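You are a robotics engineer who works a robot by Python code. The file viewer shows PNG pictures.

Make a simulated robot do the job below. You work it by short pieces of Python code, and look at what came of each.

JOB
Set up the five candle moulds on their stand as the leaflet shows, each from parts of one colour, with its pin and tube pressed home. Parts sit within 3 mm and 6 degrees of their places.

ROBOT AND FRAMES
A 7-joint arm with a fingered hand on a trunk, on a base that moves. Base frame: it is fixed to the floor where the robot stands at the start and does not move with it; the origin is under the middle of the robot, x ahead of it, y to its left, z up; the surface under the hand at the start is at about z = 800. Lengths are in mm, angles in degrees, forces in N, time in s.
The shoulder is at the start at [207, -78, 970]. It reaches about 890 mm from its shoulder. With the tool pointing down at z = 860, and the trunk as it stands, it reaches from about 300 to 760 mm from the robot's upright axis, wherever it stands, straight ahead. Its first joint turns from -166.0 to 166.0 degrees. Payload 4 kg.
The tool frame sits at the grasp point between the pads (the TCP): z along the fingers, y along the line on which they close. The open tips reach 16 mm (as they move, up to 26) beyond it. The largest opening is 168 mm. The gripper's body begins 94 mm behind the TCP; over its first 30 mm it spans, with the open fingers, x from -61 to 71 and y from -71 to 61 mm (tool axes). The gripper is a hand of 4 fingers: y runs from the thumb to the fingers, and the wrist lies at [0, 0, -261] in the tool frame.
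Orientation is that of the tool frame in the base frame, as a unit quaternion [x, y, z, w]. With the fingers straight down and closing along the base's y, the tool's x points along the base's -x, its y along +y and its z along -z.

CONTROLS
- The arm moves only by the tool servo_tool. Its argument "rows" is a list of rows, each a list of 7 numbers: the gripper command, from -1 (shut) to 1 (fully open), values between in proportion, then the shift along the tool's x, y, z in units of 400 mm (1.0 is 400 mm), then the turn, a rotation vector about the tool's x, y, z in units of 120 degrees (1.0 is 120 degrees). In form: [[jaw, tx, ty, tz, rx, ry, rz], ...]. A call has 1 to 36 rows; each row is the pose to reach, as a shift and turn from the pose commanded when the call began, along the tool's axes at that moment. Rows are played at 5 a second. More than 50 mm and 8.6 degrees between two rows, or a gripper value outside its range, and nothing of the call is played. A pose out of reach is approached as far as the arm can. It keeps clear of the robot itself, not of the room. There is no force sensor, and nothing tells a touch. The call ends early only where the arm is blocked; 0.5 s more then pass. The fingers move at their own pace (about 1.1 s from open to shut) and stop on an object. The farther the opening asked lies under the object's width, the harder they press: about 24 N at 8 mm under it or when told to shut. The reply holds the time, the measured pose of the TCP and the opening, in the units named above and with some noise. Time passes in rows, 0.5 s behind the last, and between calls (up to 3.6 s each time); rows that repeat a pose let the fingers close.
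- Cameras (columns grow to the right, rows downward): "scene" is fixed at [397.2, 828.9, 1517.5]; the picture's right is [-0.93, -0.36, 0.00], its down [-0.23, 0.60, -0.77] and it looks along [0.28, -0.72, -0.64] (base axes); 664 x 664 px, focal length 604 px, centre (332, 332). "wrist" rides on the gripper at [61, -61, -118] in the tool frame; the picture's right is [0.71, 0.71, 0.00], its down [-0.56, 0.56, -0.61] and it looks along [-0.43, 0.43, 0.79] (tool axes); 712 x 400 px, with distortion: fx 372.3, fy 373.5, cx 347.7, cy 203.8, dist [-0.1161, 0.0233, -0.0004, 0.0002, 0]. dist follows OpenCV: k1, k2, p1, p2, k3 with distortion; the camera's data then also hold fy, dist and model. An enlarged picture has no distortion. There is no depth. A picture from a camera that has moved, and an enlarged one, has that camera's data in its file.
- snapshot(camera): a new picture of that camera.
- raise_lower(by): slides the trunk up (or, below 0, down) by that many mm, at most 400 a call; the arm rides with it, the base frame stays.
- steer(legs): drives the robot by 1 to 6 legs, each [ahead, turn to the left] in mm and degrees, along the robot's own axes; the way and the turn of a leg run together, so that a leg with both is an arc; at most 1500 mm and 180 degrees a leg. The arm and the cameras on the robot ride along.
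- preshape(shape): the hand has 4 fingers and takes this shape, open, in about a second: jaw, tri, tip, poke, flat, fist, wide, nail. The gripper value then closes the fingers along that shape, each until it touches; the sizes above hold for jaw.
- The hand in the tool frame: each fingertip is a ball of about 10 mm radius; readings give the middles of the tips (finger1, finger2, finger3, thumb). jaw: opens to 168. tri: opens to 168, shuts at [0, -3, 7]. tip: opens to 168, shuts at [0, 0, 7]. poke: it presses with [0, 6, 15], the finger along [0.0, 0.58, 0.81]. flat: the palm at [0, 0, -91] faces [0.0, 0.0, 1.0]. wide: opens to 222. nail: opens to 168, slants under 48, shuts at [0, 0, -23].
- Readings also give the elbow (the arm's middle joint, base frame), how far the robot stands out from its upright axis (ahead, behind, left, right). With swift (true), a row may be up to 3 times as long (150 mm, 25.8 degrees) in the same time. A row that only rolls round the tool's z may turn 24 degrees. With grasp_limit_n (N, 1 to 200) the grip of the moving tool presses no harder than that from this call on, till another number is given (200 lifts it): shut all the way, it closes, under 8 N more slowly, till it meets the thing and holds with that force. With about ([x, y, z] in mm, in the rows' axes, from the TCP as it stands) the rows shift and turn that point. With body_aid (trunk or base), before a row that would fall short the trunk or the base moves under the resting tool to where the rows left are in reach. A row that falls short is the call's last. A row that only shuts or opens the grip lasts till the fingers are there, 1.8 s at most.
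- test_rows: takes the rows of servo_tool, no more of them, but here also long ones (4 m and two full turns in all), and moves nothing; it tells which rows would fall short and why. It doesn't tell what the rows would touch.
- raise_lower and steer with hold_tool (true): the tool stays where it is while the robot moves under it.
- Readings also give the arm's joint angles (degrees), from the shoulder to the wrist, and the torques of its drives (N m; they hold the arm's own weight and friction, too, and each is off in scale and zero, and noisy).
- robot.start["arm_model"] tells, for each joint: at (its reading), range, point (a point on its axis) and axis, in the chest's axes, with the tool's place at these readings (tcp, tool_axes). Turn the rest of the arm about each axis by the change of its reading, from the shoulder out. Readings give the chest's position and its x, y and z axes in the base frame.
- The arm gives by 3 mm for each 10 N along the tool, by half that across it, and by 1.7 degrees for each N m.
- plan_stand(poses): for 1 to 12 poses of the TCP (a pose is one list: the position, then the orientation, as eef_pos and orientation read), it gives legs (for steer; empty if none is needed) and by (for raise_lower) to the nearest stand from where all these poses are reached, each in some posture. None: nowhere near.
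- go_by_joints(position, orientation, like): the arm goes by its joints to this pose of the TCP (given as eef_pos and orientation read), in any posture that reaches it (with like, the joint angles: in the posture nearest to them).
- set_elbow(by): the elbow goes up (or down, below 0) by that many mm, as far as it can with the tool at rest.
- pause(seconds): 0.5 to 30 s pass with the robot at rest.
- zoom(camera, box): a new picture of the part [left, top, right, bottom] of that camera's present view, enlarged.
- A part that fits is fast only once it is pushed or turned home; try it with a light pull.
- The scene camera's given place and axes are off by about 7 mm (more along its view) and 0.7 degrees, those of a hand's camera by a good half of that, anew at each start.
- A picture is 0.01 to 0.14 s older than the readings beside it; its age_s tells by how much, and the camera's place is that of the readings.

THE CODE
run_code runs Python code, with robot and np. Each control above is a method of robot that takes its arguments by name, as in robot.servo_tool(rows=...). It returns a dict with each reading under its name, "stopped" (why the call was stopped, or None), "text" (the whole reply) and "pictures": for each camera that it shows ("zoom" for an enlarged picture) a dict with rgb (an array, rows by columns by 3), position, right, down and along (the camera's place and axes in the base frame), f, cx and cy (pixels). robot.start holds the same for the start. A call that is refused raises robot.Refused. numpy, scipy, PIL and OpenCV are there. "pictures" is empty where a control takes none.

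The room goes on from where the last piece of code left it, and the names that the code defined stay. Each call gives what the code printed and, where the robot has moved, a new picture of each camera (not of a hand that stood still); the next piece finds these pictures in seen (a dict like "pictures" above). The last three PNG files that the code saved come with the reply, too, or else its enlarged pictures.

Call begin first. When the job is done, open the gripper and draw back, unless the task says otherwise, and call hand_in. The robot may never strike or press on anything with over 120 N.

Request:
begin()

```text
The code runs in /workdir/runs/start0.
time: 0.0
eef_pos: [467.2, -151.9, 1116.7]
orientation: [0.0, 1.0, 0.001, 0.0]
finger_gap: 167.8
shape: jaw
fingertips: [[93.4, -0.1, 7.0], [0.4, 94.1, 7.0], [-92.5, 0.9, 6.9], [-0.2, -92.4, 7.1]]
joint angles: [27.9, -12.0, -10.2, 94.7, 0.0, 95.5, -105.9]
joint torques: [-0.66, 0.45, -6.17, -4.55, 0.06, 0.04, -0.05]
elbow: [194.2, -77.9, 1314.3]
trunk travel left (down, up): [-533.0, 57.0]
robot x, y, heading: [-2.9, 1.6, -0.3]
stands out: [572.0, 255.0, 267.0, 267.0]
chest position: [-0.4, -0.8, 1048.1]
chest axes: [[1.0, 0.0, 0.0], [0.0, 1.0, 0.0], [0.0, 0.0, 1.0]]
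at 0 s; pictures: scene, wrist
```

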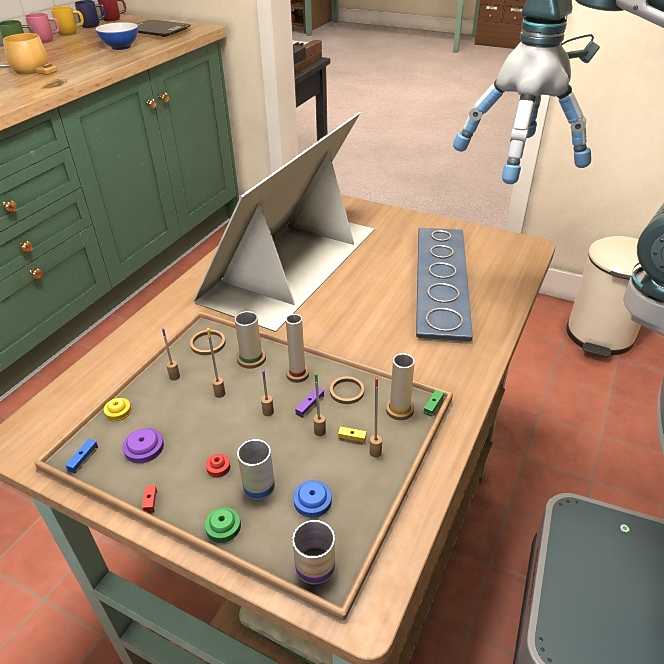

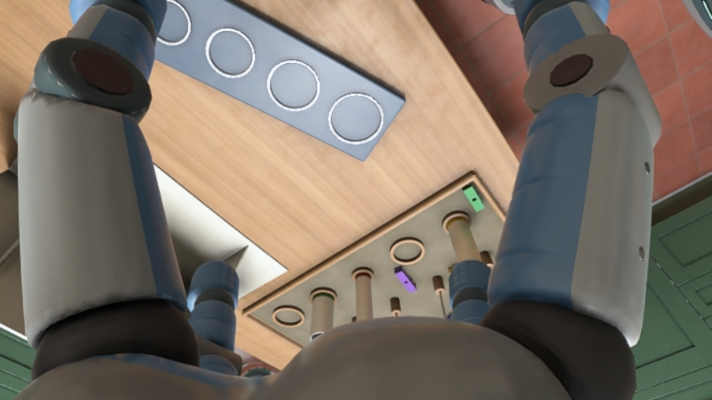

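```python
import json
print({k:(v if k!='pictures' else None) for k,v in robot.start.items()})
for k,p in robot.start['pictures'].items():
    print(k,{a:b for a,b in p.items() if a!='rgb'})
z1=robot.zoom(camera='scene',box=[20,300,260,540])
z2=robot.zoom(camera='scene',box=[220,290,460,530])
z3=robot.zoom(camera='scene',box=[170,420,390,640])
print({a:b for a,b in z3['pictures']['zoom'].items() if a!='rgb'}, z3['pictures']['zoom']['rgb'].shape)
```

```text
{'stopped': None, 'text': 'time: 0.0\neef_pos: [467.2, -151.9, 1116.7]\norientation: [0.0, 1.0, 0.001, 0.0]\nfinger_gap: 167.8\nshape: jaw\nfingertips: [[93.4, -0.1, 7.0], [0.4, 94.1, 7.0], [-92.5, 0.9, 6.9], [-0.2, -92.4, 7.1]]\njoint angles: [27.9, -12.0, -10.2, 94.7, 0.0, 95.5, -105.9]\njoint torques: [-0.66, 0.45, -6.17, -4.55, 0.06, 0.04, -0.05]\nelbow: [194.2, -77.9, 1314.3]\ntrunk travel left (down, up): [-533.0, 57.0]\nrobot x, y, heading: [-2.9, 1.6, -0.3]\nstands out: [572.0, 255.0, 267.0, 267.0]\nchest position: [-0.4, -0.8, 1048.1]\nchest axes: [[1.0, 0.0, 0.0], [0.0, 1.0, 0.0], [0.0, 0.0, 1.0]]', 'time': 0.0, 'eef_pos': [467.2, -151.9, 1116.7], 'orientation': [0.0, 1.0, 0.001, 0.0], 'finger_gap': 167.8, 'shape': 'jaw', 'fingertips': [[93.4, -0.1, 7.0], [0.4, 94.1, 7.0], [-92.5, 0.9, 6.9], [-0.2, -92.4, 7.1]], 'joint angles': [27.9, -12.0, -10.2, 94.7, 0.0, 95.5, -105.9], 'joint torques': [-0.66, 0.45, -6.17, -4.55, 0.06, 0.04, -0.05], 'elbow': [194.2, -77.9, 1314.3], 'trunk travel left (down, up)': [-533.0, 57.0], 'robot x, y, heading': [-2.9, 1.6, -0.3], 'stands out': [572.0, 255.0, 267.0, 267.0], 'chest position': [-0.4, -0.8, 1048.1], 'chest axes': [[1.0, 0.0, 0.0], [0.0, 1.0, 0.0], [0.0, 0.0, 1.0]], 'pictures': None, 'arm_model': {'at': [27.95, -12.01, -10.22, 94.73, 0.01, 95.49, -105.95], 'range': [[-164.0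, 164.0], [-135.0, 135.0], [-84.0, 118.0], [2.0, 147.0], [-84.0, 84.0], [-115.0, 115.0], [-172.0, 172.0]], 'point': [[60.0, 0.0, -159.7], [206.6, -77.8, -79.7], [206.6, -77.8, 0.1], [195.9, -74.7, 264.6], [395.0, -131.6, 320.6], [466.7, -152.1, 327.8], [466.7, -152.1, 257.8]], 'axis': [[0.0, 0.0, -1.0], [0.0, 0.0, -1.0], [0.2746, 0.9616, 0.0], [0.2746, 0.9616, 0.0], [0.0921, -0.0263, -0.9954], [0.2747, 0.9615, 0.0], [0.0, 0.0, -1.0]], 'slides': [False, False, False, False, False, False, False], 'tcp': [466.7, -152.1, 67.0], 'tool_axes': [[-1.0, -0.0001, 0.0], [-0.0001, 1.0, 0.0], [0.0, 0.0, -1.0]]}}
scene {'position': array([ 397.2,  828.9, 1517.5]), 'right': array([-0.9333, -0.3591,  0.    ]), 'down': array([-0.2296,  0.5967, -0.7689]), 'along': array([ 0.2761, -0.7176, -0.6394]), 'f': 604.4, 'cx': 332.0, 'cy': 332.0, 'age_s': 0.068}
wrist {'position': array([ 406.1, -212.7, 1234.8]), 'right': array([-7.066e-01,  7.076e-01,  5.000e-04]), 'down': array([0.558 , 0.5569, 0.6152]), 'along': array([ 0.4351,  0.4351, -0.7883]), 'f': 372.3, 'cx': 347.7, 'cy': 203.8, 'fy': 373.5, 'dist': array([-0.1161,  0.0233, -0.0004,  0.0002,  0.    ]), 'model': 'radial', 'age_s': 0.021}
{'position': array([ 397.2,  828.9, 1517.5]), 'right': array([-0.9333, -0.3591,  0.    ]), 'down': array([-0.2296,  0.5967, -0.7689]), 'along': array([ 0.2761, -0.7176, -0.6394]), 'f': 1824.1, 'cx': 488.9, 'cy': -265.6, 'age_s': 0.068} (664, 664, 3)
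at 0 s; pictures: 002_zoom.png, 003_zoom.png, 004_zoom.png
```

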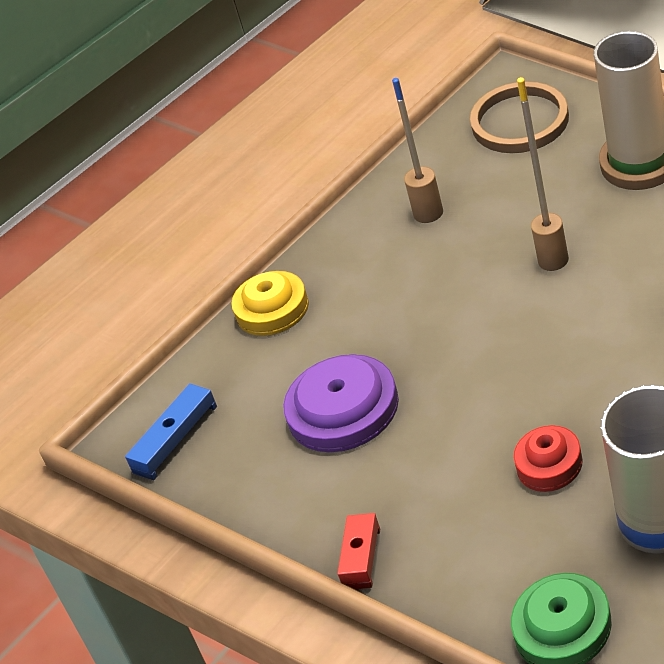

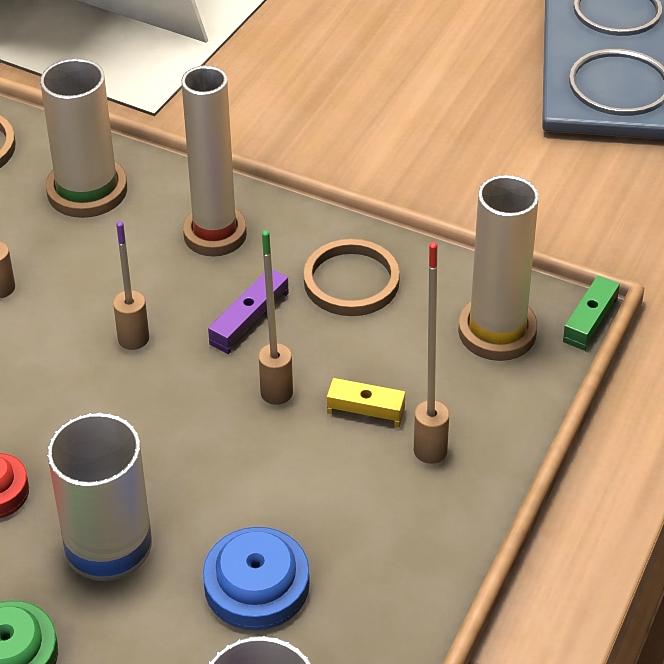

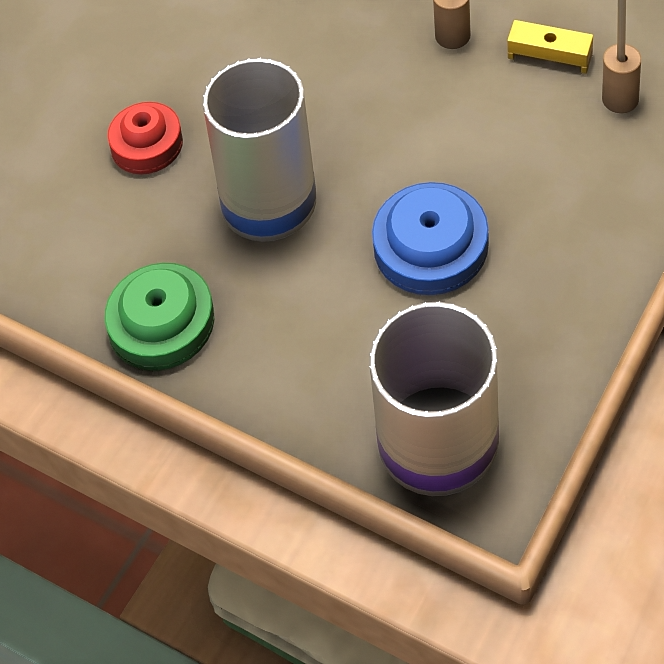

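```python
import cv2
from scipy.spatial.transform import Rotation as Rot
from PIL import Image
np.set_printoptions(precision=2,suppress=True,linewidth=150)
def ray(p,u,v):
    if 'dist' in p and p.get('dist') is not None and np.any(p['dist']):
        K=np.array([[p['f'],0,p['cx']],[0,p.get('fy',p['f']),p['cy']],[0,0,1.]])
        x,y=cv2.undistortPointsIter(np.array([[[u,v]]],float),K,np.array(p['dist'],float),None,None,(3,50,1e-9))[0,0]
    else:
        x=(u-p['cx'])/p['f']; y=(v-p['cy'])/p.get('fy',p['f'])
    d=x*np.array(p['right'])+y*np.array(p['down'])+np.array(p['along'])
    return np.array(p['position'],float),d/np.linalg.norm(d)
def onz(p,u,v,z):
    o,d=ray(p,u,v); return o+d*(z-o[2])/d[2]
def proj(p,P):
    P=np.atleast_2d(np.array(P,float))-p['position']
    c=np.c_[P@p['right'],P@p['down'],P@p['along']]
    x=c[:,0]/c[:,2]; y=c[:,1]/c[:,2]
    if 'dist' in p and p.get('dist') is not None:
        k1,k2,p1,p2,k3=p['dist']; r2=x*x+y*y; s=1+k1*r2+k2*r2*r2+k3*r2**3
        x,y=x*s+2*p1*x*y+p2*(r2+2*x*x), y*s+p1*(r2+2*y*y)+2*p2*x*y
    return np.c_[p['f']*x+p['cx'],p.get('fy',p['f'])*y+p['cy']]
S0=robot.start['pictures']['scene']
for n,uv in dict(leaf1=(196,301),leaf2=(277,330),leaf3=(374,229),st1=(417,338),st2=(473,340),st3=(463,230),st4=(419,229),
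  r1=(444,320),r2=(443,292),r3=(442,270),r4=(441,251),r5=(441,236),tr1=(37,467),tr2=(198,317),tr3=(451,398),tr4=(344,615),tab1=(555,243),tab2=(370,664),tab3=(0,478),tab4=(0,425),tab5=(350,197),tab6=(235,224)).items():
    print(n,onz(S0,*uv,800))
z1=robot.zoom(camera='scene',box=[170,100,410,340])
z2=robot.zoom(camera='scene',box=[380,215,510,345])
```

```text
leaf1 [992.62  30.75 800.  ]
leaf2 [804.8   55.02 800.  ]
leaf3 [ 750.57 -362.65  800.  ]
st1 [555.29 -16.29 800.  ]
st2 [458.32 -47.55 800.  ]
st3 [ 555.67 -432.73  800.  ]
st4 [ 652.5  -400.38  800.  ]
r1 [521.02 -86.17 800.  ]
r2 [ 543.37 -174.53  800.  ]
r3 [ 563.34 -251.67  800.  ]
r4 [ 582.55 -324.67  800.  ]
r5 [ 597.29 -387.77  800.  ]
tr1 [999.   467.08 800.  ]
tr2 [962.48  73.84 800.  ]
tr3 [463.93 111.62 800.  ]
tr4 [504.93 509.19 800.  ]
tab1 [ 350.23 -450.11  800.  ]
tab2 [458.9  550.21 800.  ]
tab3 [1034.85  501.77  800.  ]
tab4 [1110.65  423.11  800.  ]
tab5 [ 856.84 -492.97  800.  ]
tab6 [1064.54 -266.76  800.  ]
at 0 s; pictures: 005_zoom.png, 006_zoom.png
```

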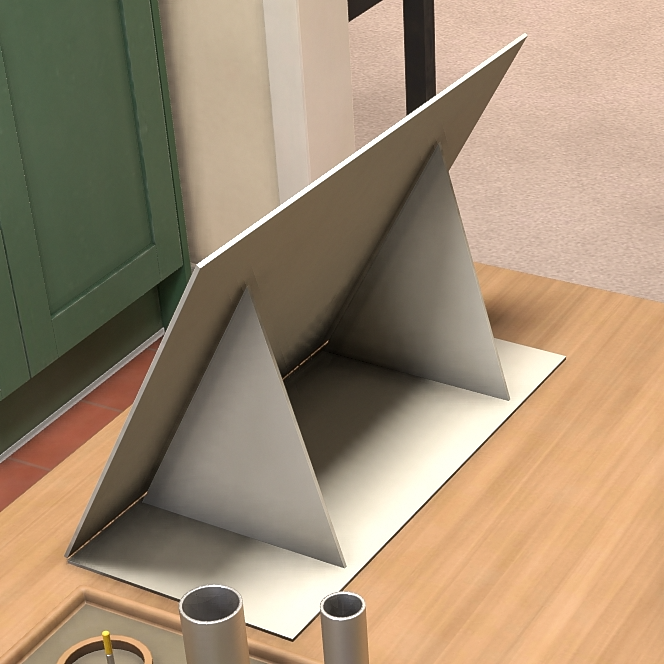

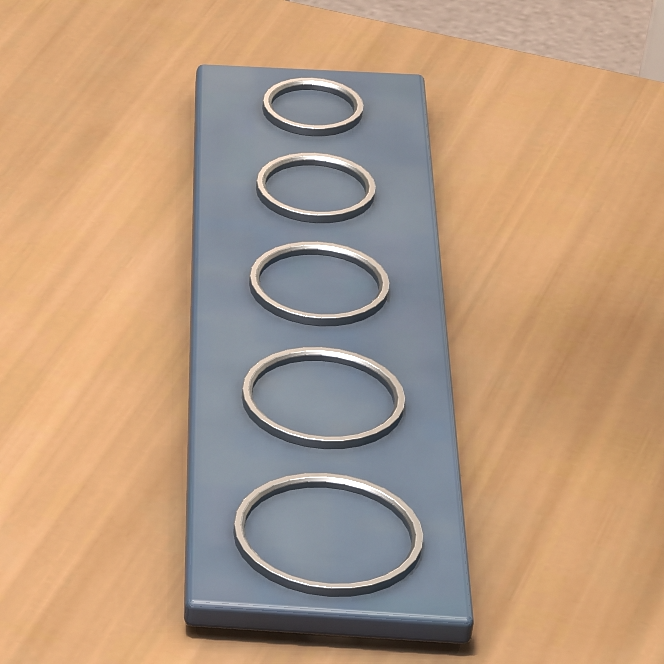

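```python
def onplane(p,u,v,P0,n):
    o,d=ray(p,u,v); n=np.array(n,float); return o+d*((np.array(P0)-o)@n)/(d@n)
a=onz(S0,194,301,800); b=onz(S0,277,330,800); c=onz(S0,374,229,800)
n=(c-b)/np.linalg.norm(c-b)
print('top near',onplane(S0,241,196,a,n),'top far',onplane(S0,360,113,c,n),n)
for uv in [(545,275),(500,378),(450,490),(400,605),(300,640),(100,530),(30,493),(100,343),(200,253),(400,207),(500,230)]:
    print(uv,onz(S0,*uv,800))
for z in (250,300,350,400):
    print(z,onz(S0,548,497,z),onz(S0,520,660,z),onz(S0,660,515,z))
z1=robot.zoom(camera='scene',box=[340,340,664,664])
z1=robot.zoom(camera='scene',box=[0,340,324,664])
```

```text
top near [ 854.01   50.65 1062.54] top far [ 795.37 -368.47 1062.97] [-0.13 -0.99  0.  ]
(545, 275) [ 357.77 -310.76  800.  ]
(500, 378) [396.38  35.24 800.  ]
(450, 490) [426.11 289.56 800.  ]
(400, 605) [446.2  473.69 800.  ]
(300, 640) [542.28 554.41 800.  ]
(100, 530) [847.31 519.55 800.  ]
(30, 493) [976.22 506.6  800.  ]
(100, 343) [1089.2   204.18  800.  ]
(200, 253) [1076.15 -125.95  800.  ]
(400, 207) [ 723.68 -487.58  800.  ]
(500, 230) [ 475.23 -463.68  800.  ]
250 [ 217.93 -190.46  250.  ] [230.7  222.57 250.  ] [ -38.63 -234.57  250.  ]
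300 [ 225.   -150.25  300.  ] [237.27 246.49 300.  ] [ -21.44 -192.62  300.  ]
350 [ 232.07 -110.04  350.  ] [243.84 270.41 350.  ] [  -4.24 -150.67  350.  ]
400 [239.15 -69.82 400.  ] [250.4  294.32 400.  ] [  12.95 -108.72  400.  ]
at 0 s; pictures: 007_zoom.png, 008_zoom.png
```

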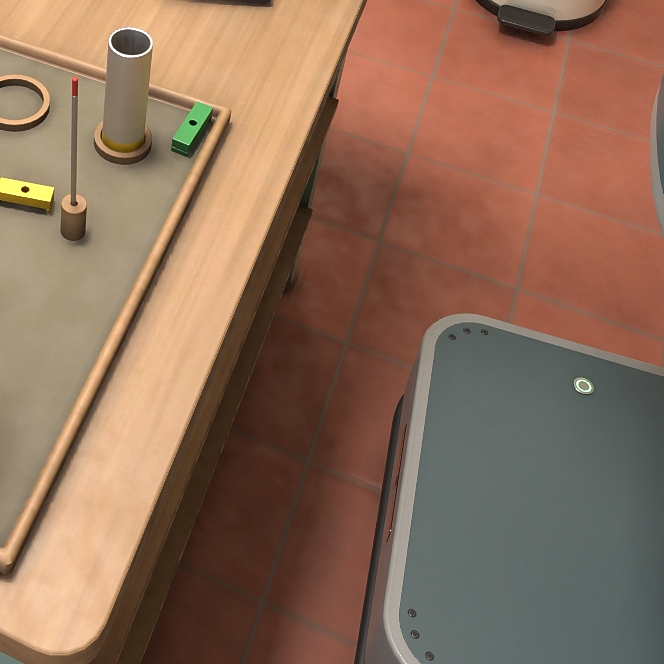

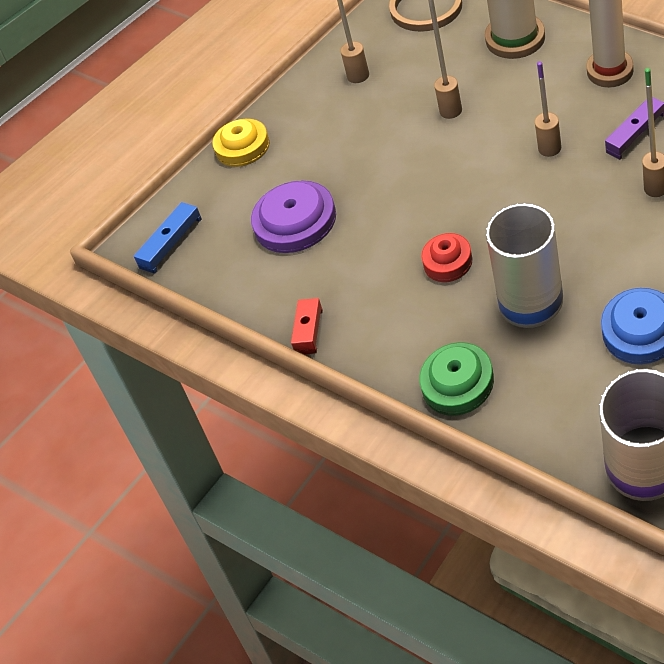

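```python
ST={'grip':1.0,'last':robot.start}
def pose_of(r): return np.array(r['eef_pos'],float),Rot.from_quat(r['orientation'])
def upd(r):
    if 'eef_pos' in r: ST['last']=r
    return r
s=robot.snapshot(camera='wrist'); print([k for k in s.keys()], s['text'])
L=[]
for i in range(8):
    r=robot.pause(seconds=0.5); L.append(r['eef_pos']+r['orientation']+[r['finger_gap']]+r['robot x, y, heading']+r['joint torques'])
L=np.array(L); 
with np.printoptions(precision=4): print(L.mean(0),L.std(0))
print(r['text'])
import inspect
print([m for m in dir(robot) if not m.startswith('__')])
```

```text
['stopped', 'text', 'taken', 'pictures'] taken
[ 467.2625 -151.8875 1116.7       0.        1.        0.001     0.      167.8      -2.9       1.6      -0.3      -0.5625    0.4188   -6.0925
   -4.6625    0.0512    0.0275   -0.0537] [0.0484 0.0331 0.     0.     0.     0.     0.     0.     0.     0.     0.     0.1039 0.0428 0.0812 0.0514 0.0176 0.013  0.0086]
time: 4.1
eef_pos: [467.2, -151.9, 1116.7]
orientation: [0.0, 1.0, 0.001, 0.0]
finger_gap: 167.8
shape: jaw
fingertips: [[93.4, -0.1, 7.0], [0.4, 94.1, 7.0], [-92.5, 0.9, 6.9], [-0.2, -92.4, 7.1]]
joint angles: [27.9, -12.0, -10.2, 94.7, 0.0, 95.5, -105.9]
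joint torques: [-0.51, 0.44, -6.12, -4.72, 0.06, 0.04, -0.06]
elbow: [194.2, -77.9, 1314.3]
trunk travel left (down, up): [-533.0, 57.0]
robot x, y, heading: [-2.9, 1.6, -0.3]
stands out: [572.0, 255.0, 267.0, 267.0]
chest position: [-0.4, -0.8, 1048.1]
chest axes: [[1.0, 0.0, 0.0], [0.0, 1.0, 0.0], [0.0, 0.0, 1.0]]
['Refused', '_answer', '_n', 'start']
at 4 s; pictures: scene, wrist
```

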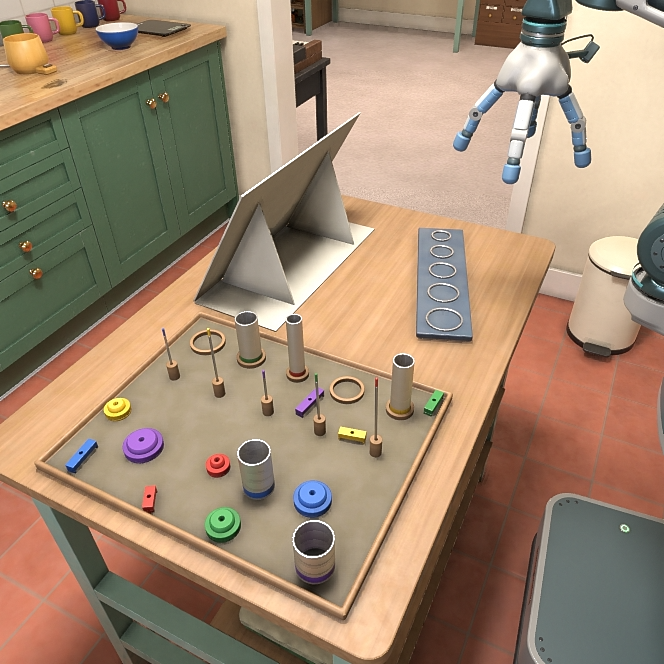

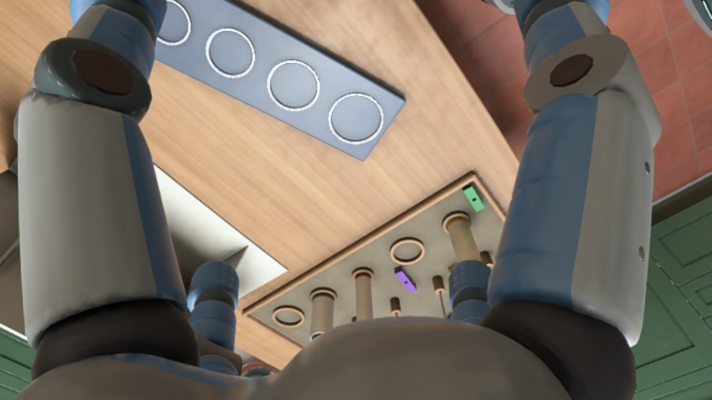

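```python
R0=Rot.from_matrix(np.diag([-1.,1,-1]))
def Rdown(psi,tilt=0,az=0):
    # tilt: fingers lean toward azimuth az
    ax=np.array([np.sin(np.radians(az)),-np.cos(np.radians(az)),0])
    return Rot.from_rotvec(ax*np.radians(tilt))*Rot.from_euler('z',psi,degrees=True)*R0
def sync(): ST['cmd']=pose_of(ST['last'])
sync()
def mkrows(wps,ref,g0):
    # wps: list of (p,R,grip,step_mm,step_deg)
    out=[];p0,Ra=ref;g=g0
    for (p,R,gg,sm,sd) in wps:
        p=np.array(p,float); rv=(Ra.inv()*R).as_rotvec()
        n=int(max(1,np.ceil(np.linalg.norm(p-p0)/sm-1e-6),np.ceil(np.degrees(np.linalg.norm(rv))/sd-1e-6)))
        for i in range(1,n+1):
            out.append((p0+(p-p0)*i/n,Ra*Rot.from_rotvec(rv*i/n),gg))
        p0,Ra=p,R
    return out
def torows(seq,ref):
    pr,Rr=ref
    return [[float(np.clip(g,-1,1))]+list(map(float,Rr.inv().apply(p-pr)/400))+list(map(float,np.degrees((Rr.inv()*R).as_rotvec())/120)) for p,R,g in seq]
def play(seq,**kw):
    r=None
    while seq:
        n=0
        for p,R,g in seq[:36]:
            if np.degrees((ST['cmd'][1].inv()*R).magnitude())>115 or np.abs(ST['cmd'][1].inv().apply(p-ST['cmd'][0])).max()>395: break
            n+=1
        ch,seq=seq[:n],seq[n:]
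        r=upd(robot.servo_tool(rows=torows(ch,ST['cmd']),**kw))
        ST['grip']=ch[-1][2]
        if r['stopped']:
            print('STOPPED',r['stopped']); sync(); return r
        ST['cmd']=(ch[-1][0],ch[-1][1])
        p,R=pose_of(r)
        if np.linalg.norm(p-ST['cmd'][0])>12 or np.degrees((R.inv()*ST['cmd'][1]).magnitude())>4:
            print('OFF',p,ST['cmd'][0],r['text']); sync(); r['stopped']='off'; return r
    return r
def go(p=None,R=None,g=None,sm=35,sd=7,hold=0,**kw):
    p=ST['cmd'][0] if p is None else np.array(p,float); R=ST['cmd'][1] if R is None else R; g=ST['grip'] if g is None else g
    seq=mkrows([(p,R,g,sm,sd)],ST['cmd'],ST['grip'])
    seq+= [seq[-1]]*hold
    return play(seq,**kw)
def test(p,R):
    seq=mkrows([(p,R,ST['grip'],100,20)],ST['cmd'],ST['grip'])
    return robot.test_rows(rows=torows(seq,ST['cmd']))['text']
def st(r=None):
    r=r or ST['last']; p,R=pose_of(r)
    print('pos',p,'err',p-ST['cmd'][0],'angerr',np.degrees((R*ST['cmd'][1].inv()).as_rotvec()),'gap',r['finger_gap'],'q',r['joint angles'],'base',r['robot x, y, heading'],'trunk',r['trunk travel left (down, up)'],'t',r['time'])
def save(p,name):
    Image.fromarray(np.asarray(p['rgb'] if isinstance(p,dict) else p).astype(np.uint8)).save(name)
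print(test([450,250,1200],Rdown(45,20,90)))
r=go([450,-100,1200],Rdown(20));st()
r=go([450,250,1200],Rdown(45,15,90));st()
```

```text
every row is in reach
fingertips at the last pose, as now bent (base frame): [[384.0, 191.0, 1170.0], [384.0, 314.0, 1215.0], [515.0, 314.0, 1215.0], [515.0, 191.0, 1170.0]]
pos [ 448.6  -99.6 1198.3] err [-1.4  0.4 -1.7] angerr [-0.11 -0.02  0.15] gap 167.8 q [24.4, -17.2, -9.9, 76.5, -0.4, 113.3, -117.0] base [-2.9, 1.6, -0.3] trunk [-533.0, 57.0] t 5.1
pos [ 450.   249.7 1197.9] err [ 0.  -0.3 -2.1] angerr [-0.19  0.28  0.1 ] gap 167.8 q [-6.7, -39.1, 1.4, 65.3, 40.1, 106.5, -127.1] base [-2.9, 1.6, -0.3] trunk [-533.0, 57.0] t 7.6
at 8 s; pictures: scene, wrist
```

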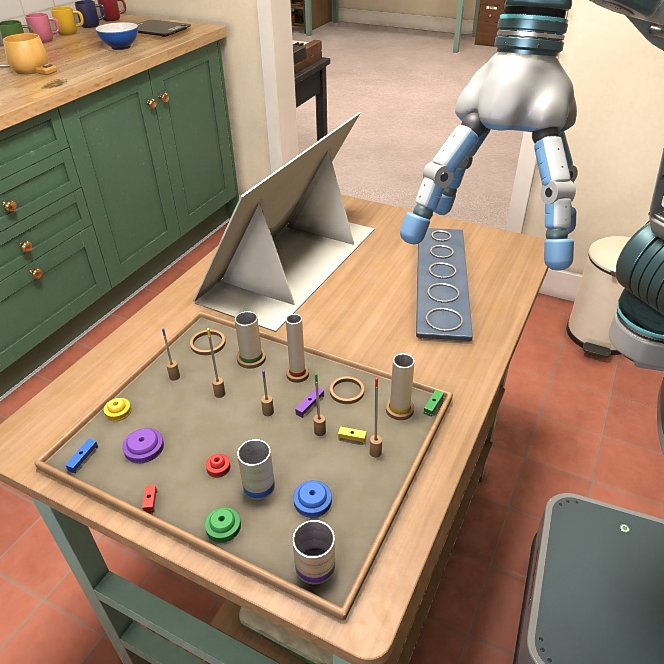

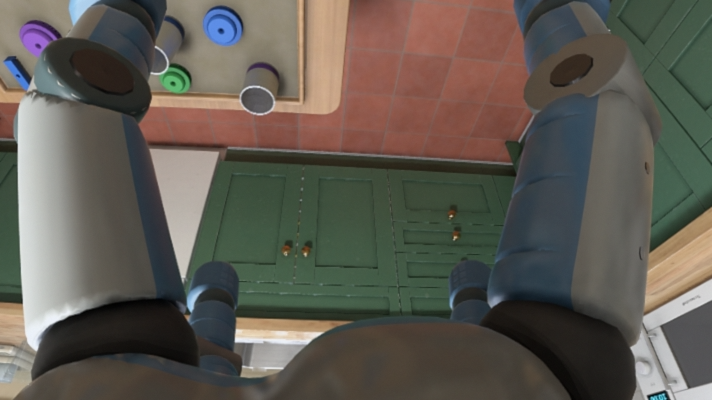

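```python
W=seen['wrist']
for uv in [(230,147),(370,154),(505,162),(520,140),(10,138),(160,144)]:
    print(uv,onz(W,*uv,0))
print('counter top edge',[onz(W,*uv,900) for uv in [(250,320),(420,320)]])
print('table',[onz(W,*uv,800) for uv in [(160,108),(250,111),(320,114),(343,80),(349,10)]])
print('far cabinets',[onz(S0,*uv,0) for uv in [(228,222),(120,292),(20,385),(565,295),(600,350),(290,205)]], onz(S0,485,478,0))
print('far counter',[onz(S0,*uv,900) for uv in [(228,25),(0,105)]])
r=go([500,250,1200],Rdown(5,25,50));st()
```

```text
(230, 147) [1012.32 1380.49    0.  ]
(370, 154) [ 335.14 1435.81    0.  ]
(505, 162) [-360.28 1490.47    0.  ]
(520, 140) [-384.46 1337.29    0.  ]
(10, 138) [2139.1 1280.7    0. ]
(160, 144) [1354.99 1351.72    0.  ]
counter top edge [array([ 745.51, 1230.2 ,  900.  ]), array([ 229.36, 1234.24,  900.  ])]
table [array([761.99, 516.1 , 800.  ]), array([610.24, 527.3 , 800.  ]), array([494.16, 535.57, 800.  ]), array([455.19, 469.72, 800.  ]), array([446.23, 360.64, 800.  ])]
far cabinets [array([ 1850.96, -1493.58,     0.  ]), array([1992.44, -798.49,    0.  ]), array([1981.09, -201.41,    0.  ]), array([  218.79, -1457.78,     0.  ]), array([   65.94, -1139.43,     0.  ]), array([ 1633.22, -1768.98,     0.  ])] [ 368.47 -392.92    0.  ]
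far counter [array([ 1770.25, -1550.58,   900.  ]), array([1938.23, -482.21,  900.  ])]
pos [ 499.3  249.7 1199. ] err [-0.7 -0.3 -1. ] angerr [ 0.16 -0.09  0.06] gap 167.8 q [-6.3, -46.6, 3.6, 61.4, 80.8, 88.8, -123.2] base [-2.9, 1.6, -0.3] trunk [-533.0, 57.0] t 9.2
at 9 s; pictures: scene, wrist
```

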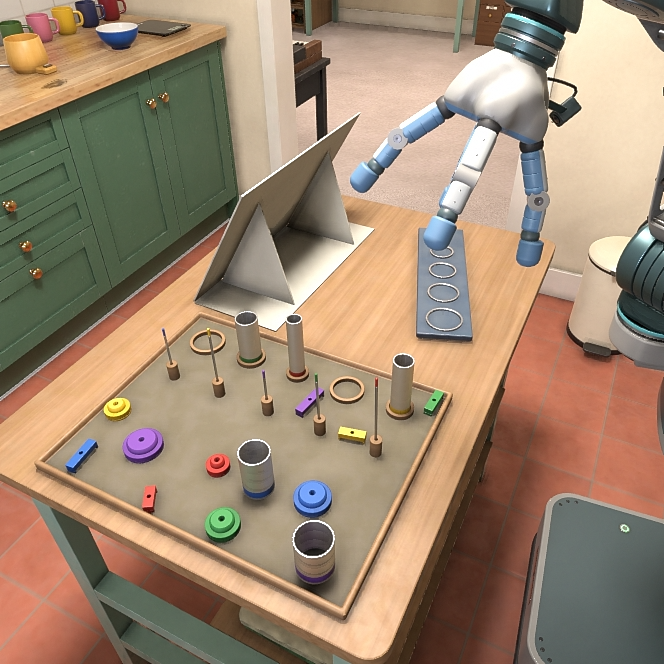

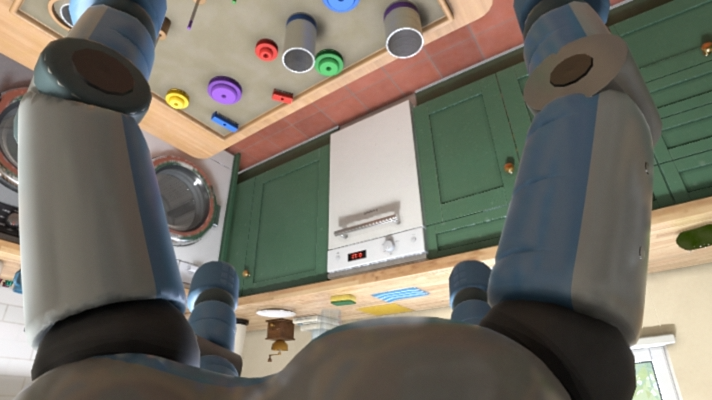

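```python
CAMP=np.array([61,-61,-118.])
def camR(look,upimg):
    # tool rotation so that the camera looks along 'look' with picture-down toward 'upimg'
    a=np.array(look,float);a/=np.linalg.norm(a); d=np.array(upimg,float); d-=a*(d@a); d/=np.linalg.norm(d); rr=np.cross(d,a)
    return Rot.from_matrix(np.c_[rr,d,a]@CAMR.T)
W0=robot.start['pictures']['wrist']; p0,Rs=pose_of(robot.start)
CAMR=np.c_[Rs.inv().apply(W0['right']),Rs.inv().apply(W0['down']),Rs.inv().apply(W0['along'])]
print(CAMR, Rs.inv().apply(W0['position']-p0))
def campose(cp,look,dn):
    R=camR(look,dn); return np.array(cp)-R.apply(CAMP),R
p,R=Rdown(0),None
print(test([380,-250,1050],Rdown(45)))
r=go([450,0,1150],Rdown(30));st()
r=go([330,-330,1050],Rdown(30,-12,75));st()
```

```text
[[ 0.71 -0.56 -0.44]
 [ 0.71  0.56  0.43]
 [ 0.   -0.61  0.79]] [  61.1   -60.56 -118.22]
every row is in reach
fingertips at the last pose, as now bent (base frame): [[314.0, -316.0, 1043.0], [314.0, -185.0, 1043.0], [445.0, -185.0, 1043.0], [445.0, -316.0, 1043.0]]
pos [ 451.5   -2.1 1149.4] err [ 1.5 -2.1 -0.6] angerr [-0.17  0.19 -0.09] gap 167.8 q [15.1, -25.4, -15.6, 92.6, -0.5, 103.2, -109.2] base [-2.9, 1.6, -0.3] trunk [-533.0, 57.0] t 11.2
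pos [ 327.9 -330.8 1049.8] err [-2.1 -0.8 -0.2] angerr [0.04 0.12 0.18] gap 167.8 q [120.9, -89.6, 32.4, 53.2, -84.7, 101.5, -67.1] base [-2.9, 1.6, -0.3] trunk [-533.0, 57.0] t 14.5
at 14 s; pictures: scene, wrist
```

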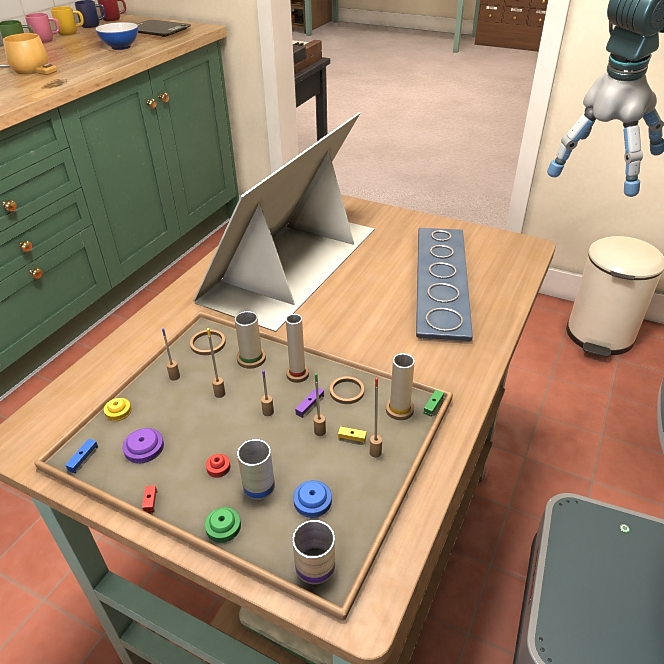

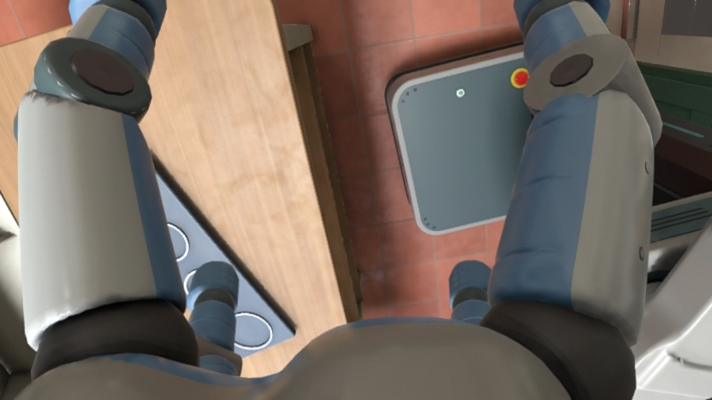

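```python
W=seen['wrist']; print(W['position'], ST['last']['elbow'])
print('edge',[onz(W,*uv,800) for uv in [(275,5),(305,150),(346,315)]])
for z in (150,200,250): print('base',z,[onz(W,*uv,z) for uv in [(386,95),(408,200),(392,100),(416,220),(480,55),(470,228)]])
for z in (0,150,300,450): print('shelf',z,[onz(W,*uv,z) for uv in [(310,27),(312,60),(335,170),(361,300)]])
AM=robot.start['arm_model']
AT=np.array(AM['at']);PT=np.array(AM['point']);AX=np.array(AM['axis']);RG=np.array(AM['range'])
def fk(q,full=False):
    R=np.eye(3);t=np.zeros(3);pts=[]
    for i in range(7):
        pts.append(R@PT[i]+t)
        Ri=Rot.from_rotvec(AX[i]/np.linalg.norm(AX[i])*np.radians(q[i]-AT[i])).as_matrix()
        t=R@(PT[i]-Ri@PT[i])+t; R=R@Ri
    p=R@np.array(AM['tcp'])+t; M=R@np.array(AM['tool_axes']).T
    return (p,M,np.array(pts)) if full else (p,M)
r=ST['last']; p,M,pts=fk(r['joint angles'],True); print(p+r['chest position'],r['eef_pos'],pts+r['chest position'])
z=robot.zoom(camera='wrist',box=[240,0,520,330])
```

```text
[ 314.7 -388.6 1181.9] [120.4, -229.6, 1251.3]
edge [array([ 373.91, -424.78,  800.  ]), array([ 389.17, -282.  ,  800.  ]), array([406.89, -48.05, 800.  ])]
base 150 [array([ 255.43, -192.45,  150.  ]), array([258.69, 133.94, 150.  ]), array([ 242.47, -175.07,  150.  ]), array([247.27, 209.36, 150.  ]), array([ -11.54, -233.88,  150.  ]), array([ 82.18, 284.83, 150.  ])]
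base 200 [array([ 258.31, -201.96,  200.  ]), array([261.4 , 108.63, 200.  ]), array([ 245.97, -185.41,  200.  ]), array([250.54, 180.39, 200.  ]), array([   4.26, -241.38,  200.  ]), array([ 93.45, 252.2 , 200.  ])]
base 250 [array([ 261.18, -211.46,  250.  ]), array([264.11,  83.31, 250.  ]), array([ 249.47, -195.76,  250.  ]), array([253.81, 151.41, 250.  ]), array([  20.07, -248.88,  250.  ]), array([104.71, 219.57, 250.  ])]
shelf 0 [array([ 417.89, -415.27,    0.  ]), array([ 439.37, -324.09,    0.  ]), array([468.43,  35.13,   0.  ]), array([519.86, 603.16,   0.  ])]
shelf 150 [array([ 404.79, -411.89,  150.  ]), array([ 423.55, -332.28,  150.  ]), array([448.92, -18.65, 150.  ]), array([493.82, 477.29, 150.  ])]
shelf 300 [array([ 391.7, -408.5,  300. ]), array([ 407.73, -340.46,  300.  ]), array([429.41, -72.43, 300.  ]), array([467.78, 351.42, 300.  ])]
shelf 450 [array([ 378.6 , -405.12,  450.  ]), array([ 391.9 , -348.65,  450.  ]), array([ 409.9, -126.2,  450. ]), array([441.75, 225.55, 450.  ])]
[ 329.04 -330.61 1049.71] [327.9, -330.8, 1049.8] [[  60.      0.5   890.3 ]
 [ -25.24 -141.9   970.3 ]
 [ -25.24 -141.9  1050.1 ]
 [ 120.82 -230.65 1252.28]
 [ 298.61 -338.79 1304.33]
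 [ 343.27 -278.63 1304.89]
 [ 339.45 -292.58 1236.4 ]]
at 14 s; pictures: 029_zoom.png
```

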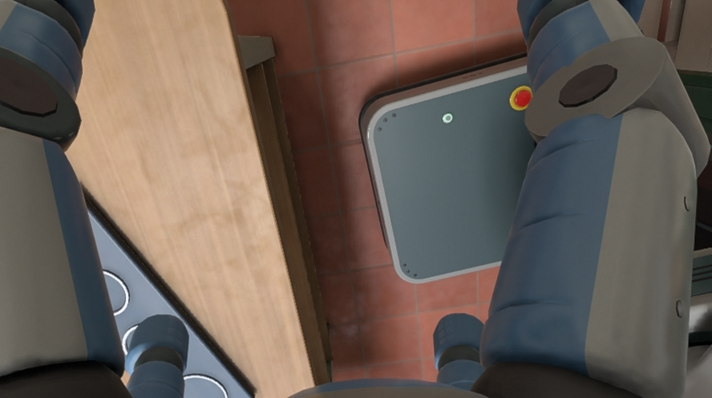

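```python
def gj(p,R,like=None):
    kw=dict(position=list(map(float,p)),orientation=list(map(float,R.as_quat())))
    if like is not None: kw['like']=list(map(float,like))
    r=upd(robot.go_by_joints(**kw)); 
    if r['stopped']: print('STOPPED',r['stopped']); sync()
    else: ST['cmd']=(np.array(p,float),R)
    return r
def drive(legs,**kw):
    r=upd(robot.steer(legs=legs,**kw)); sync(); print('drive',r['stopped'],r['robot x, y, heading'],r['chest position'],np.degrees(np.arctan2(r['chest axes'][0][1],r['chest axes'][0][0]))); return r
def trunk(by,**kw):
    r=upd(robot.raise_lower(by=by,**kw)); sync(); print('trunk',r['stopped'],r['chest position']); return r
go([340,-330,1130]);st()
r=gj([467,-152,1150],Rdown(-45),like=[28,-12,-10,90,0,100,-61]);st()
trunk(55)
drive([[0,-5],[110,0]]);st();print(ST['last']['text'])
```

```text
pos [ 339.7 -329.8 1130.7] err [-0.3  0.2  0.7] angerr [0.18 0.02 0.05] gap 167.8 q [102.1, -72.8, 14.1, 64.2, -53.1, 104.5, -97.3] base [-2.9, 1.6, -0.3] trunk [-533.0, 57.0] t 15.5
pos [ 467.7 -153.3 1150.4] err [ 0.7 -1.3  0.4] angerr [ 0.06 -0.15 -0.03] gap 167.8 q [27.0, -10.7, -8.3, 85.8, 1.0, 102.4, -62.4] base [-2.9, 1.6, -0.3] trunk [-533.0, 57.0] t 18.1
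trunk None [0.9, 0.1, 1103.5]
drive None [108.7, -11.0, -4.8] [109.0, -7.7, 1103.0] -4.778392333311817
pos [ 561.5 -199.9 1206.4] err [0. 0. 0.] angerr [0. 0. 0.] gap 167.8 q [26.5, -9.8, -8.2, 85.5, 0.9, 102.7, -62.8] base [108.7, -11.0, -4.8] trunk [-587.0, 3.0] t 21.1
time: 21.1
eef_pos: [561.5, -199.9, 1206.4]
orientation: [0.419, 0.908, 0.001, 0.001]
finger_gap: 167.8
shape: jaw
fingertips: [[93.4, -0.1, 7.0], [0.4, 94.1, 7.0], [-92.5, 0.9, 6.9], [-0.2, -92.4, 7.1]]
joint angles: [26.5, -9.8, -8.2, 85.5, 0.9, 102.7, -62.8]
joint torques: [-0.18, 0.03, -5.94, -4.15, 0.11, -0.06, -0.07]
elbow: [308.7, -98.3, 1368.9]
trunk travel left (down, up): [-587.0, 3.0]
robot x, y, heading: [108.7, -11.0, -4.8]
stands out: [547.0, 255.0, 267.0, 267.0]
chest position: [109.0, -7.7, 1103.0]
chest axes: [[0.9965, -0.0833, 0.0007], [0.0833, 0.9965, 0.0], [-0.0007, 0.0001, 1.0]]
at 21 s; pictures: scene, wrist
```

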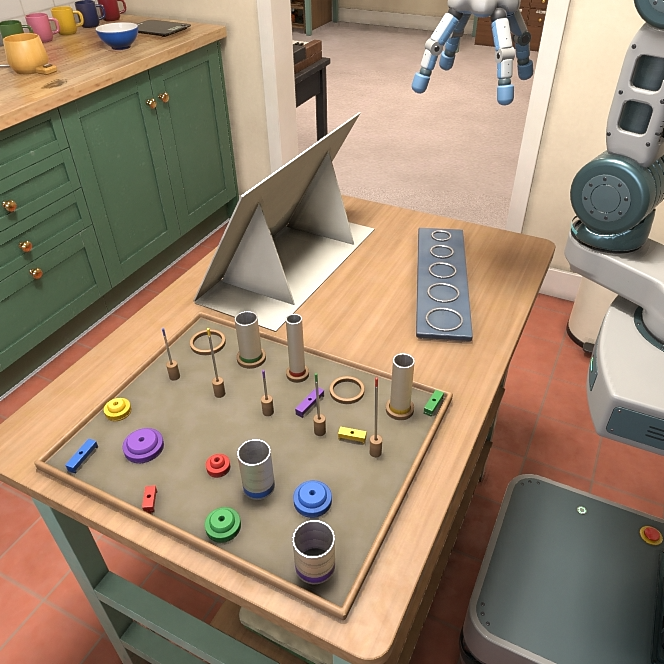

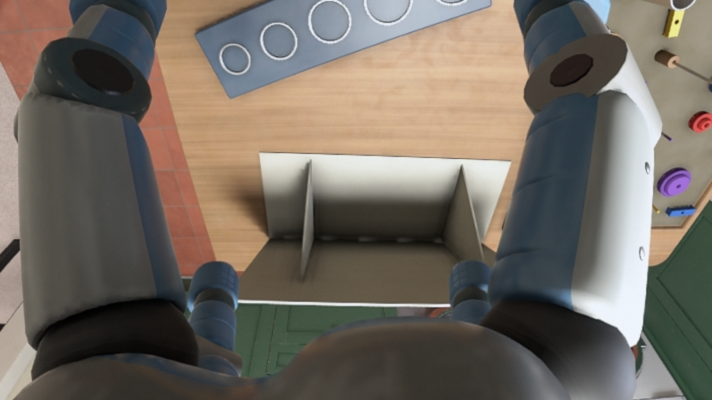

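```python
from scipy.optimize import least_squares
AXn=AX/np.linalg.norm(AX,axis=1)[:,None]
def rod(a,t):
    K=np.array([[0,-a[2],a[1]],[a[2],0,-a[0]],[-a[1],a[0],0]]); return np.eye(3)+np.sin(t)*K+(1-np.cos(t))*K@K
TAX=np.array(AM['tool_axes']).T; TCP0=np.array(AM['tcp'])
def fk(q,full=False):
    R=np.eye(3);t=np.zeros(3);pts=[]
    for i in range(7):
        pts.append(R@PT[i]+t); Ri=rod(AXn[i],np.radians(q[i]-AT[i]))
        t=R@(PT[i]-Ri@PT[i])+t; R=R@Ri
    p=R@TCP0+t; M=R@TAX
    return (p,M,np.array(pts)) if full else (p,M)
def chest(r=None):
    r=r or ST['last']; return np.array(r['chest position']),np.array(r['chest axes']).T
def ik(p,R,q0=None,ch=None,w=0.02):
    c,C=ch or chest(); pl=C.T@(np.array(p)-c); Ml=C.T@R.as_matrix()
    q0=np.array(ST['last']['joint angles'] if q0 is None else q0,float); lo=RG[:,0]+3;hi=RG[:,1]-3
    def f(q):
        a,M=fk(q); return np.r_[a-pl,200*Rot.from_matrix(M@Ml.T).as_rotvec(),w*(q-q0)*np.array([1,1,1,1,2,1,.2])]
    s=least_squares(f,np.clip(q0,lo+.1,hi-.1),bounds=(lo,hi)); return s.x,np.linalg.norm(s.fun[:6])
W=seen['wrist']
print([onz(W,*uv,800) for uv in [(260,152),(511,160)]])
LN=np.array([0.873,-0.115,0.473]);LC=np.array([905,-168,931.])
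for cx in (900,940,970):
  for cz in (1260,1300,1340):
    for back in (0,10,20):
      look=Rot.from_euler('z',-7,degrees=True).apply([-np.sin(np.radians(back)),0,-np.cos(np.radians(back))])
      p,R=campose([cx,-150,cz],look,[-1,0.12,0])
      q,e=ik(p,R,[10,0,30,40,0,80,120])
      tips=p+R.apply([[94,0,7],[0,94,7],[-94,0,7],[0,-94,7]])
      if e<3: print(cx,cz,back,p,q,round(e,1),'tips',(tips-LC)@LN,tips[:,2].min())
```

```text
[array([ 765.85, -359.75,  800.  ]), array([814.06,  53.15, 800.  ])]
900 1260 0 [ 904.34 -150.69 1113.89] [ 11.43  -5.87  22.91  76.52  -2.84  42.74 134.14] 0.0 tips [151.31  20.33  18.91 149.9 ] 1067.473991933558
900 1260 10 [ 879.09 -147.59 1115.35] [ 11.28  -5.7   26.35  66.2   -3.18  59.62 134.62] 0.0 tips [129.32  -3.54  -4.95 127.92] 1078.0308355322172
900 1260 20 [ 854.48 -144.56 1121.21] [ 12.86  -7.77  32.98  51.07  -4.48  78.08 136.49] 0.0 tips [107.96 -22.75 -24.14 106.56] 1094.119745715939
900 1300 0 [ 904.34 -150.69 1153.89] [ 11.84  -6.37  23.28  68.03  -3.22  50.85 134.78] 0.0 tips [170.23  39.25  37.83 168.82] 1107.473991933558
900 1300 10 [ 879.09 -147.59 1155.35] [ 12.58  -7.36  28.45  54.91  -3.99  68.78 135.91] 0.0 tips [148.24  15.38  13.97 146.84] 1118.0308355322172
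900 1300 20 [ 854.48 -144.56 1161.21] [ 15.48 -12.89  40.5   29.92   4.98  91.73 129.51] 0.0 tips [126.88  -3.83  -5.22 125.48] 1134.119745715939
900 1340 0 [ 904.34 -150.69 1193.89] [ 12.69  -7.45  25.52  56.57  -3.78  60.04 135.74] 0.0 tips [189.15  58.17  56.75 187.74] 1147.473991933558
900 1340 10 [ 879.09 -147.59 1195.35] [ 17.67 -14.39  35.7   34.62  -3.72  81.82 137.59] 0.0 tips [167.16  34.3   32.89 165.76] 1158.0308355322172
940 1260 0 [ 944.34 -150.69 1113.89] [ 10.39  -5.38  33.46  60.3   -2.64  48.41 134.61] 0.0 tips [186.23  55.25  53.83 184.82] 1067.473991933558
940 1260 10 [ 919.09 -147.59 1115.35] [ 10.48  -5.43  39.18  45.64  -3.53  67.33 135.6 ] 0.0 tips [164.24  31.38  29.97 162.84] 1078.0308355322172
940 1300 0 [ 944.34 -150.69 1153.89] [ 10.75  -5.78  35.4   49.11  -3.23  57.64 135.4 ] 0.0 tips [205.15  74.17  72.75 203.74] 1107.473991933558
940 1300 10 [ 919.09 -147.59 1155.35] [ 14.39 -10.46  49.49  18.98  -5.74  83.42 139.04] 1.2 tips [183.16  50.3   48.89 181.76] 1118.0308355322172
940 1340 0 [ 944.34 -150.69 1193.89] [ 11.91  -7.02  43.01  27.6   -5.28  71.49 137.74] 0.0 tips [224.07  93.09  91.67 222.66] 1147.473991933558
970 1260 0 [ 974.34 -150.69 1113.89] [  9.38  -4.59  44.07  42.56  -2.85  55.51 135.17] 0.0 tips [212.42  81.44  80.02 211.01] 1067.473991933558
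970 1300 0 [ 974.34 -150.69 1153.89] [  8.01  -2.16  53.94  16.42  -7.04  71.49 138.66] 1.0 tips [231.34 100.36  98.94 229.93] 1107.473991933558
at 21 s; pictures: none, as the robot has not moved
```

```python
go([600,-170,1220],Rdown(-140));go([600,-170,1220],Rdown(-232));st()
look=Rot.from_euler('z',-7,degrees=True).apply([-np.sin(np.radians(3)),0,-np.cos(np.radians(3))])
p,R=campose([935,-150,1305],look,[-1,0.12,0])
go([780,-155,1220],R);st()
go(p,R,sm=25);st()
```

```text
pos [ 599.5 -169.8 1217. ] err [-0.5  0.2 -3. ] angerr [ 0.1  -0.05 -0.36] gap 167.8 q [-5.1, 30.9, 1.5, 72.3, 0.3, 106.2, 111.5] base [108.5, -11.0, -4.8] trunk [-587.0, 3.0] t 27.2
pos [ 781.2 -154.2 1219.5] err [ 1.2  0.8 -0.5] angerr [ 0.12 -0.12  0.03] gap 167.8 q [-28.6, 43.3, 40.7, 14.4, 84.7, 97.2, 40.0] base [108.5, -10.9, -4.8] trunk [-587.0, 3.0] t 29.1
pos [ 932.4 -150.4 1158.5] err [ 0.66 -0.64 -0.37] angerr [ 0.07 -0.1  -0.15] gap 167.8 q [21.2, -25.4, 59.6, 1.3, 32.9, 83.2, 107.4] base [108.4, -10.9, -4.8] trunk [-587.0, 3.0] t 31.2
at 31 s; pictures: scene, wrist
```

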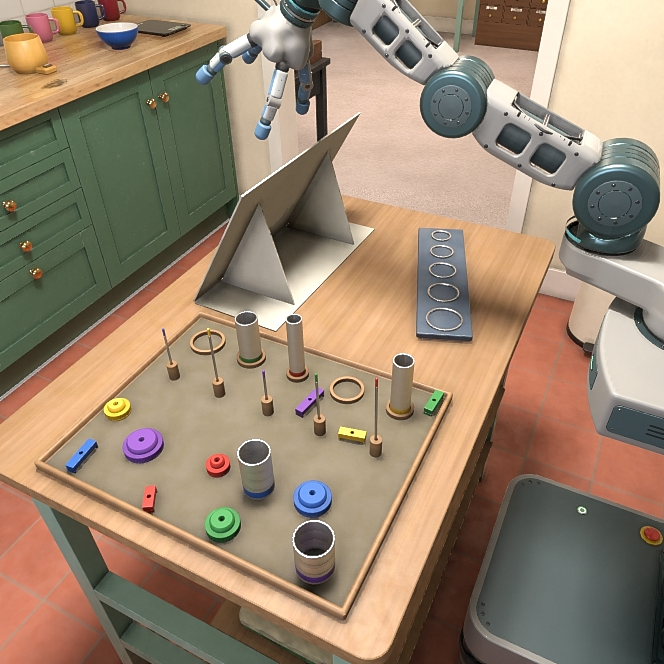

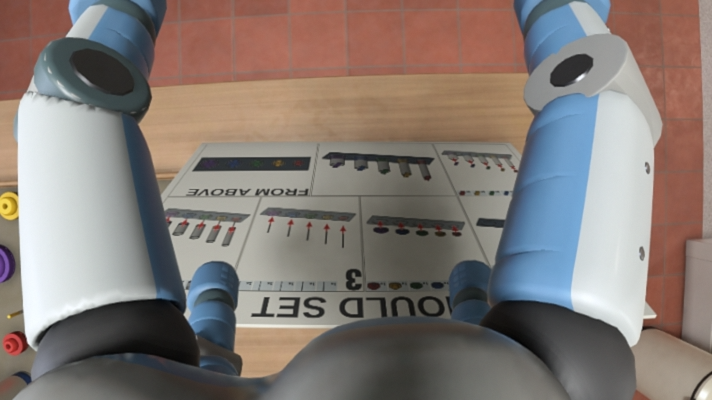

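```python
W=seen['wrist']
bl=onz(W,520,143,803); br=onz(W,202,143,803); print(bl,br)
ex=(br-bl)/np.linalg.norm(br-bl)
tl=onplane(W,656,316,bl,ex); print(tl)
ey=(tl-bl); LH=np.linalg.norm(ey); ey/=LH; LW=np.linalg.norm(br-bl); print(LW,LH)
def rectify(pics,x0,x1,y0,y1,s):
    X,Y=np.meshgrid(np.arange(x0,x1,1/s),np.arange(y1,y0,-1/s))
    P=bl+X[...,None]*ex+Y[...,None]*ey
    out=np.zeros(X.shape+(3,),np.uint8)
    for p in pics:
        uv=proj(p,P.reshape(-1,3)).reshape(X.shape+(2,)).astype(np.float32)
        h,w=p['rgb'].shape[:2]; m=(uv[...,0]>1)&(uv[...,0]<w-2)&(uv[...,1]>1)&(uv[...,1]<h-2)
        im=cv2.remap(np.asarray(p['rgb']),uv[...,0],uv[...,1],cv2.INTER_CUBIC); out[m]=im[m]
    return out
def zoom(box,cam='wrist'): return robot.zoom(camera=cam,box=[float(b) for b in box])['pictures']['zoom']
Z=[zoom([x,y,x+150,y+85]) for x in (140,270,400) for y in (130,200,265)]
save(rectify([W]+Z,-10,LW+10,-10,LH+10,3),'leaf.png')
```

```text
[ 965.7  -394.05  803.  ] [1017.28   39.32  803.  ]
[ 809.63 -375.48 1048.18]
436.4301854003097 291.2335444471121
at 31 s; pictures: leaf.png
```

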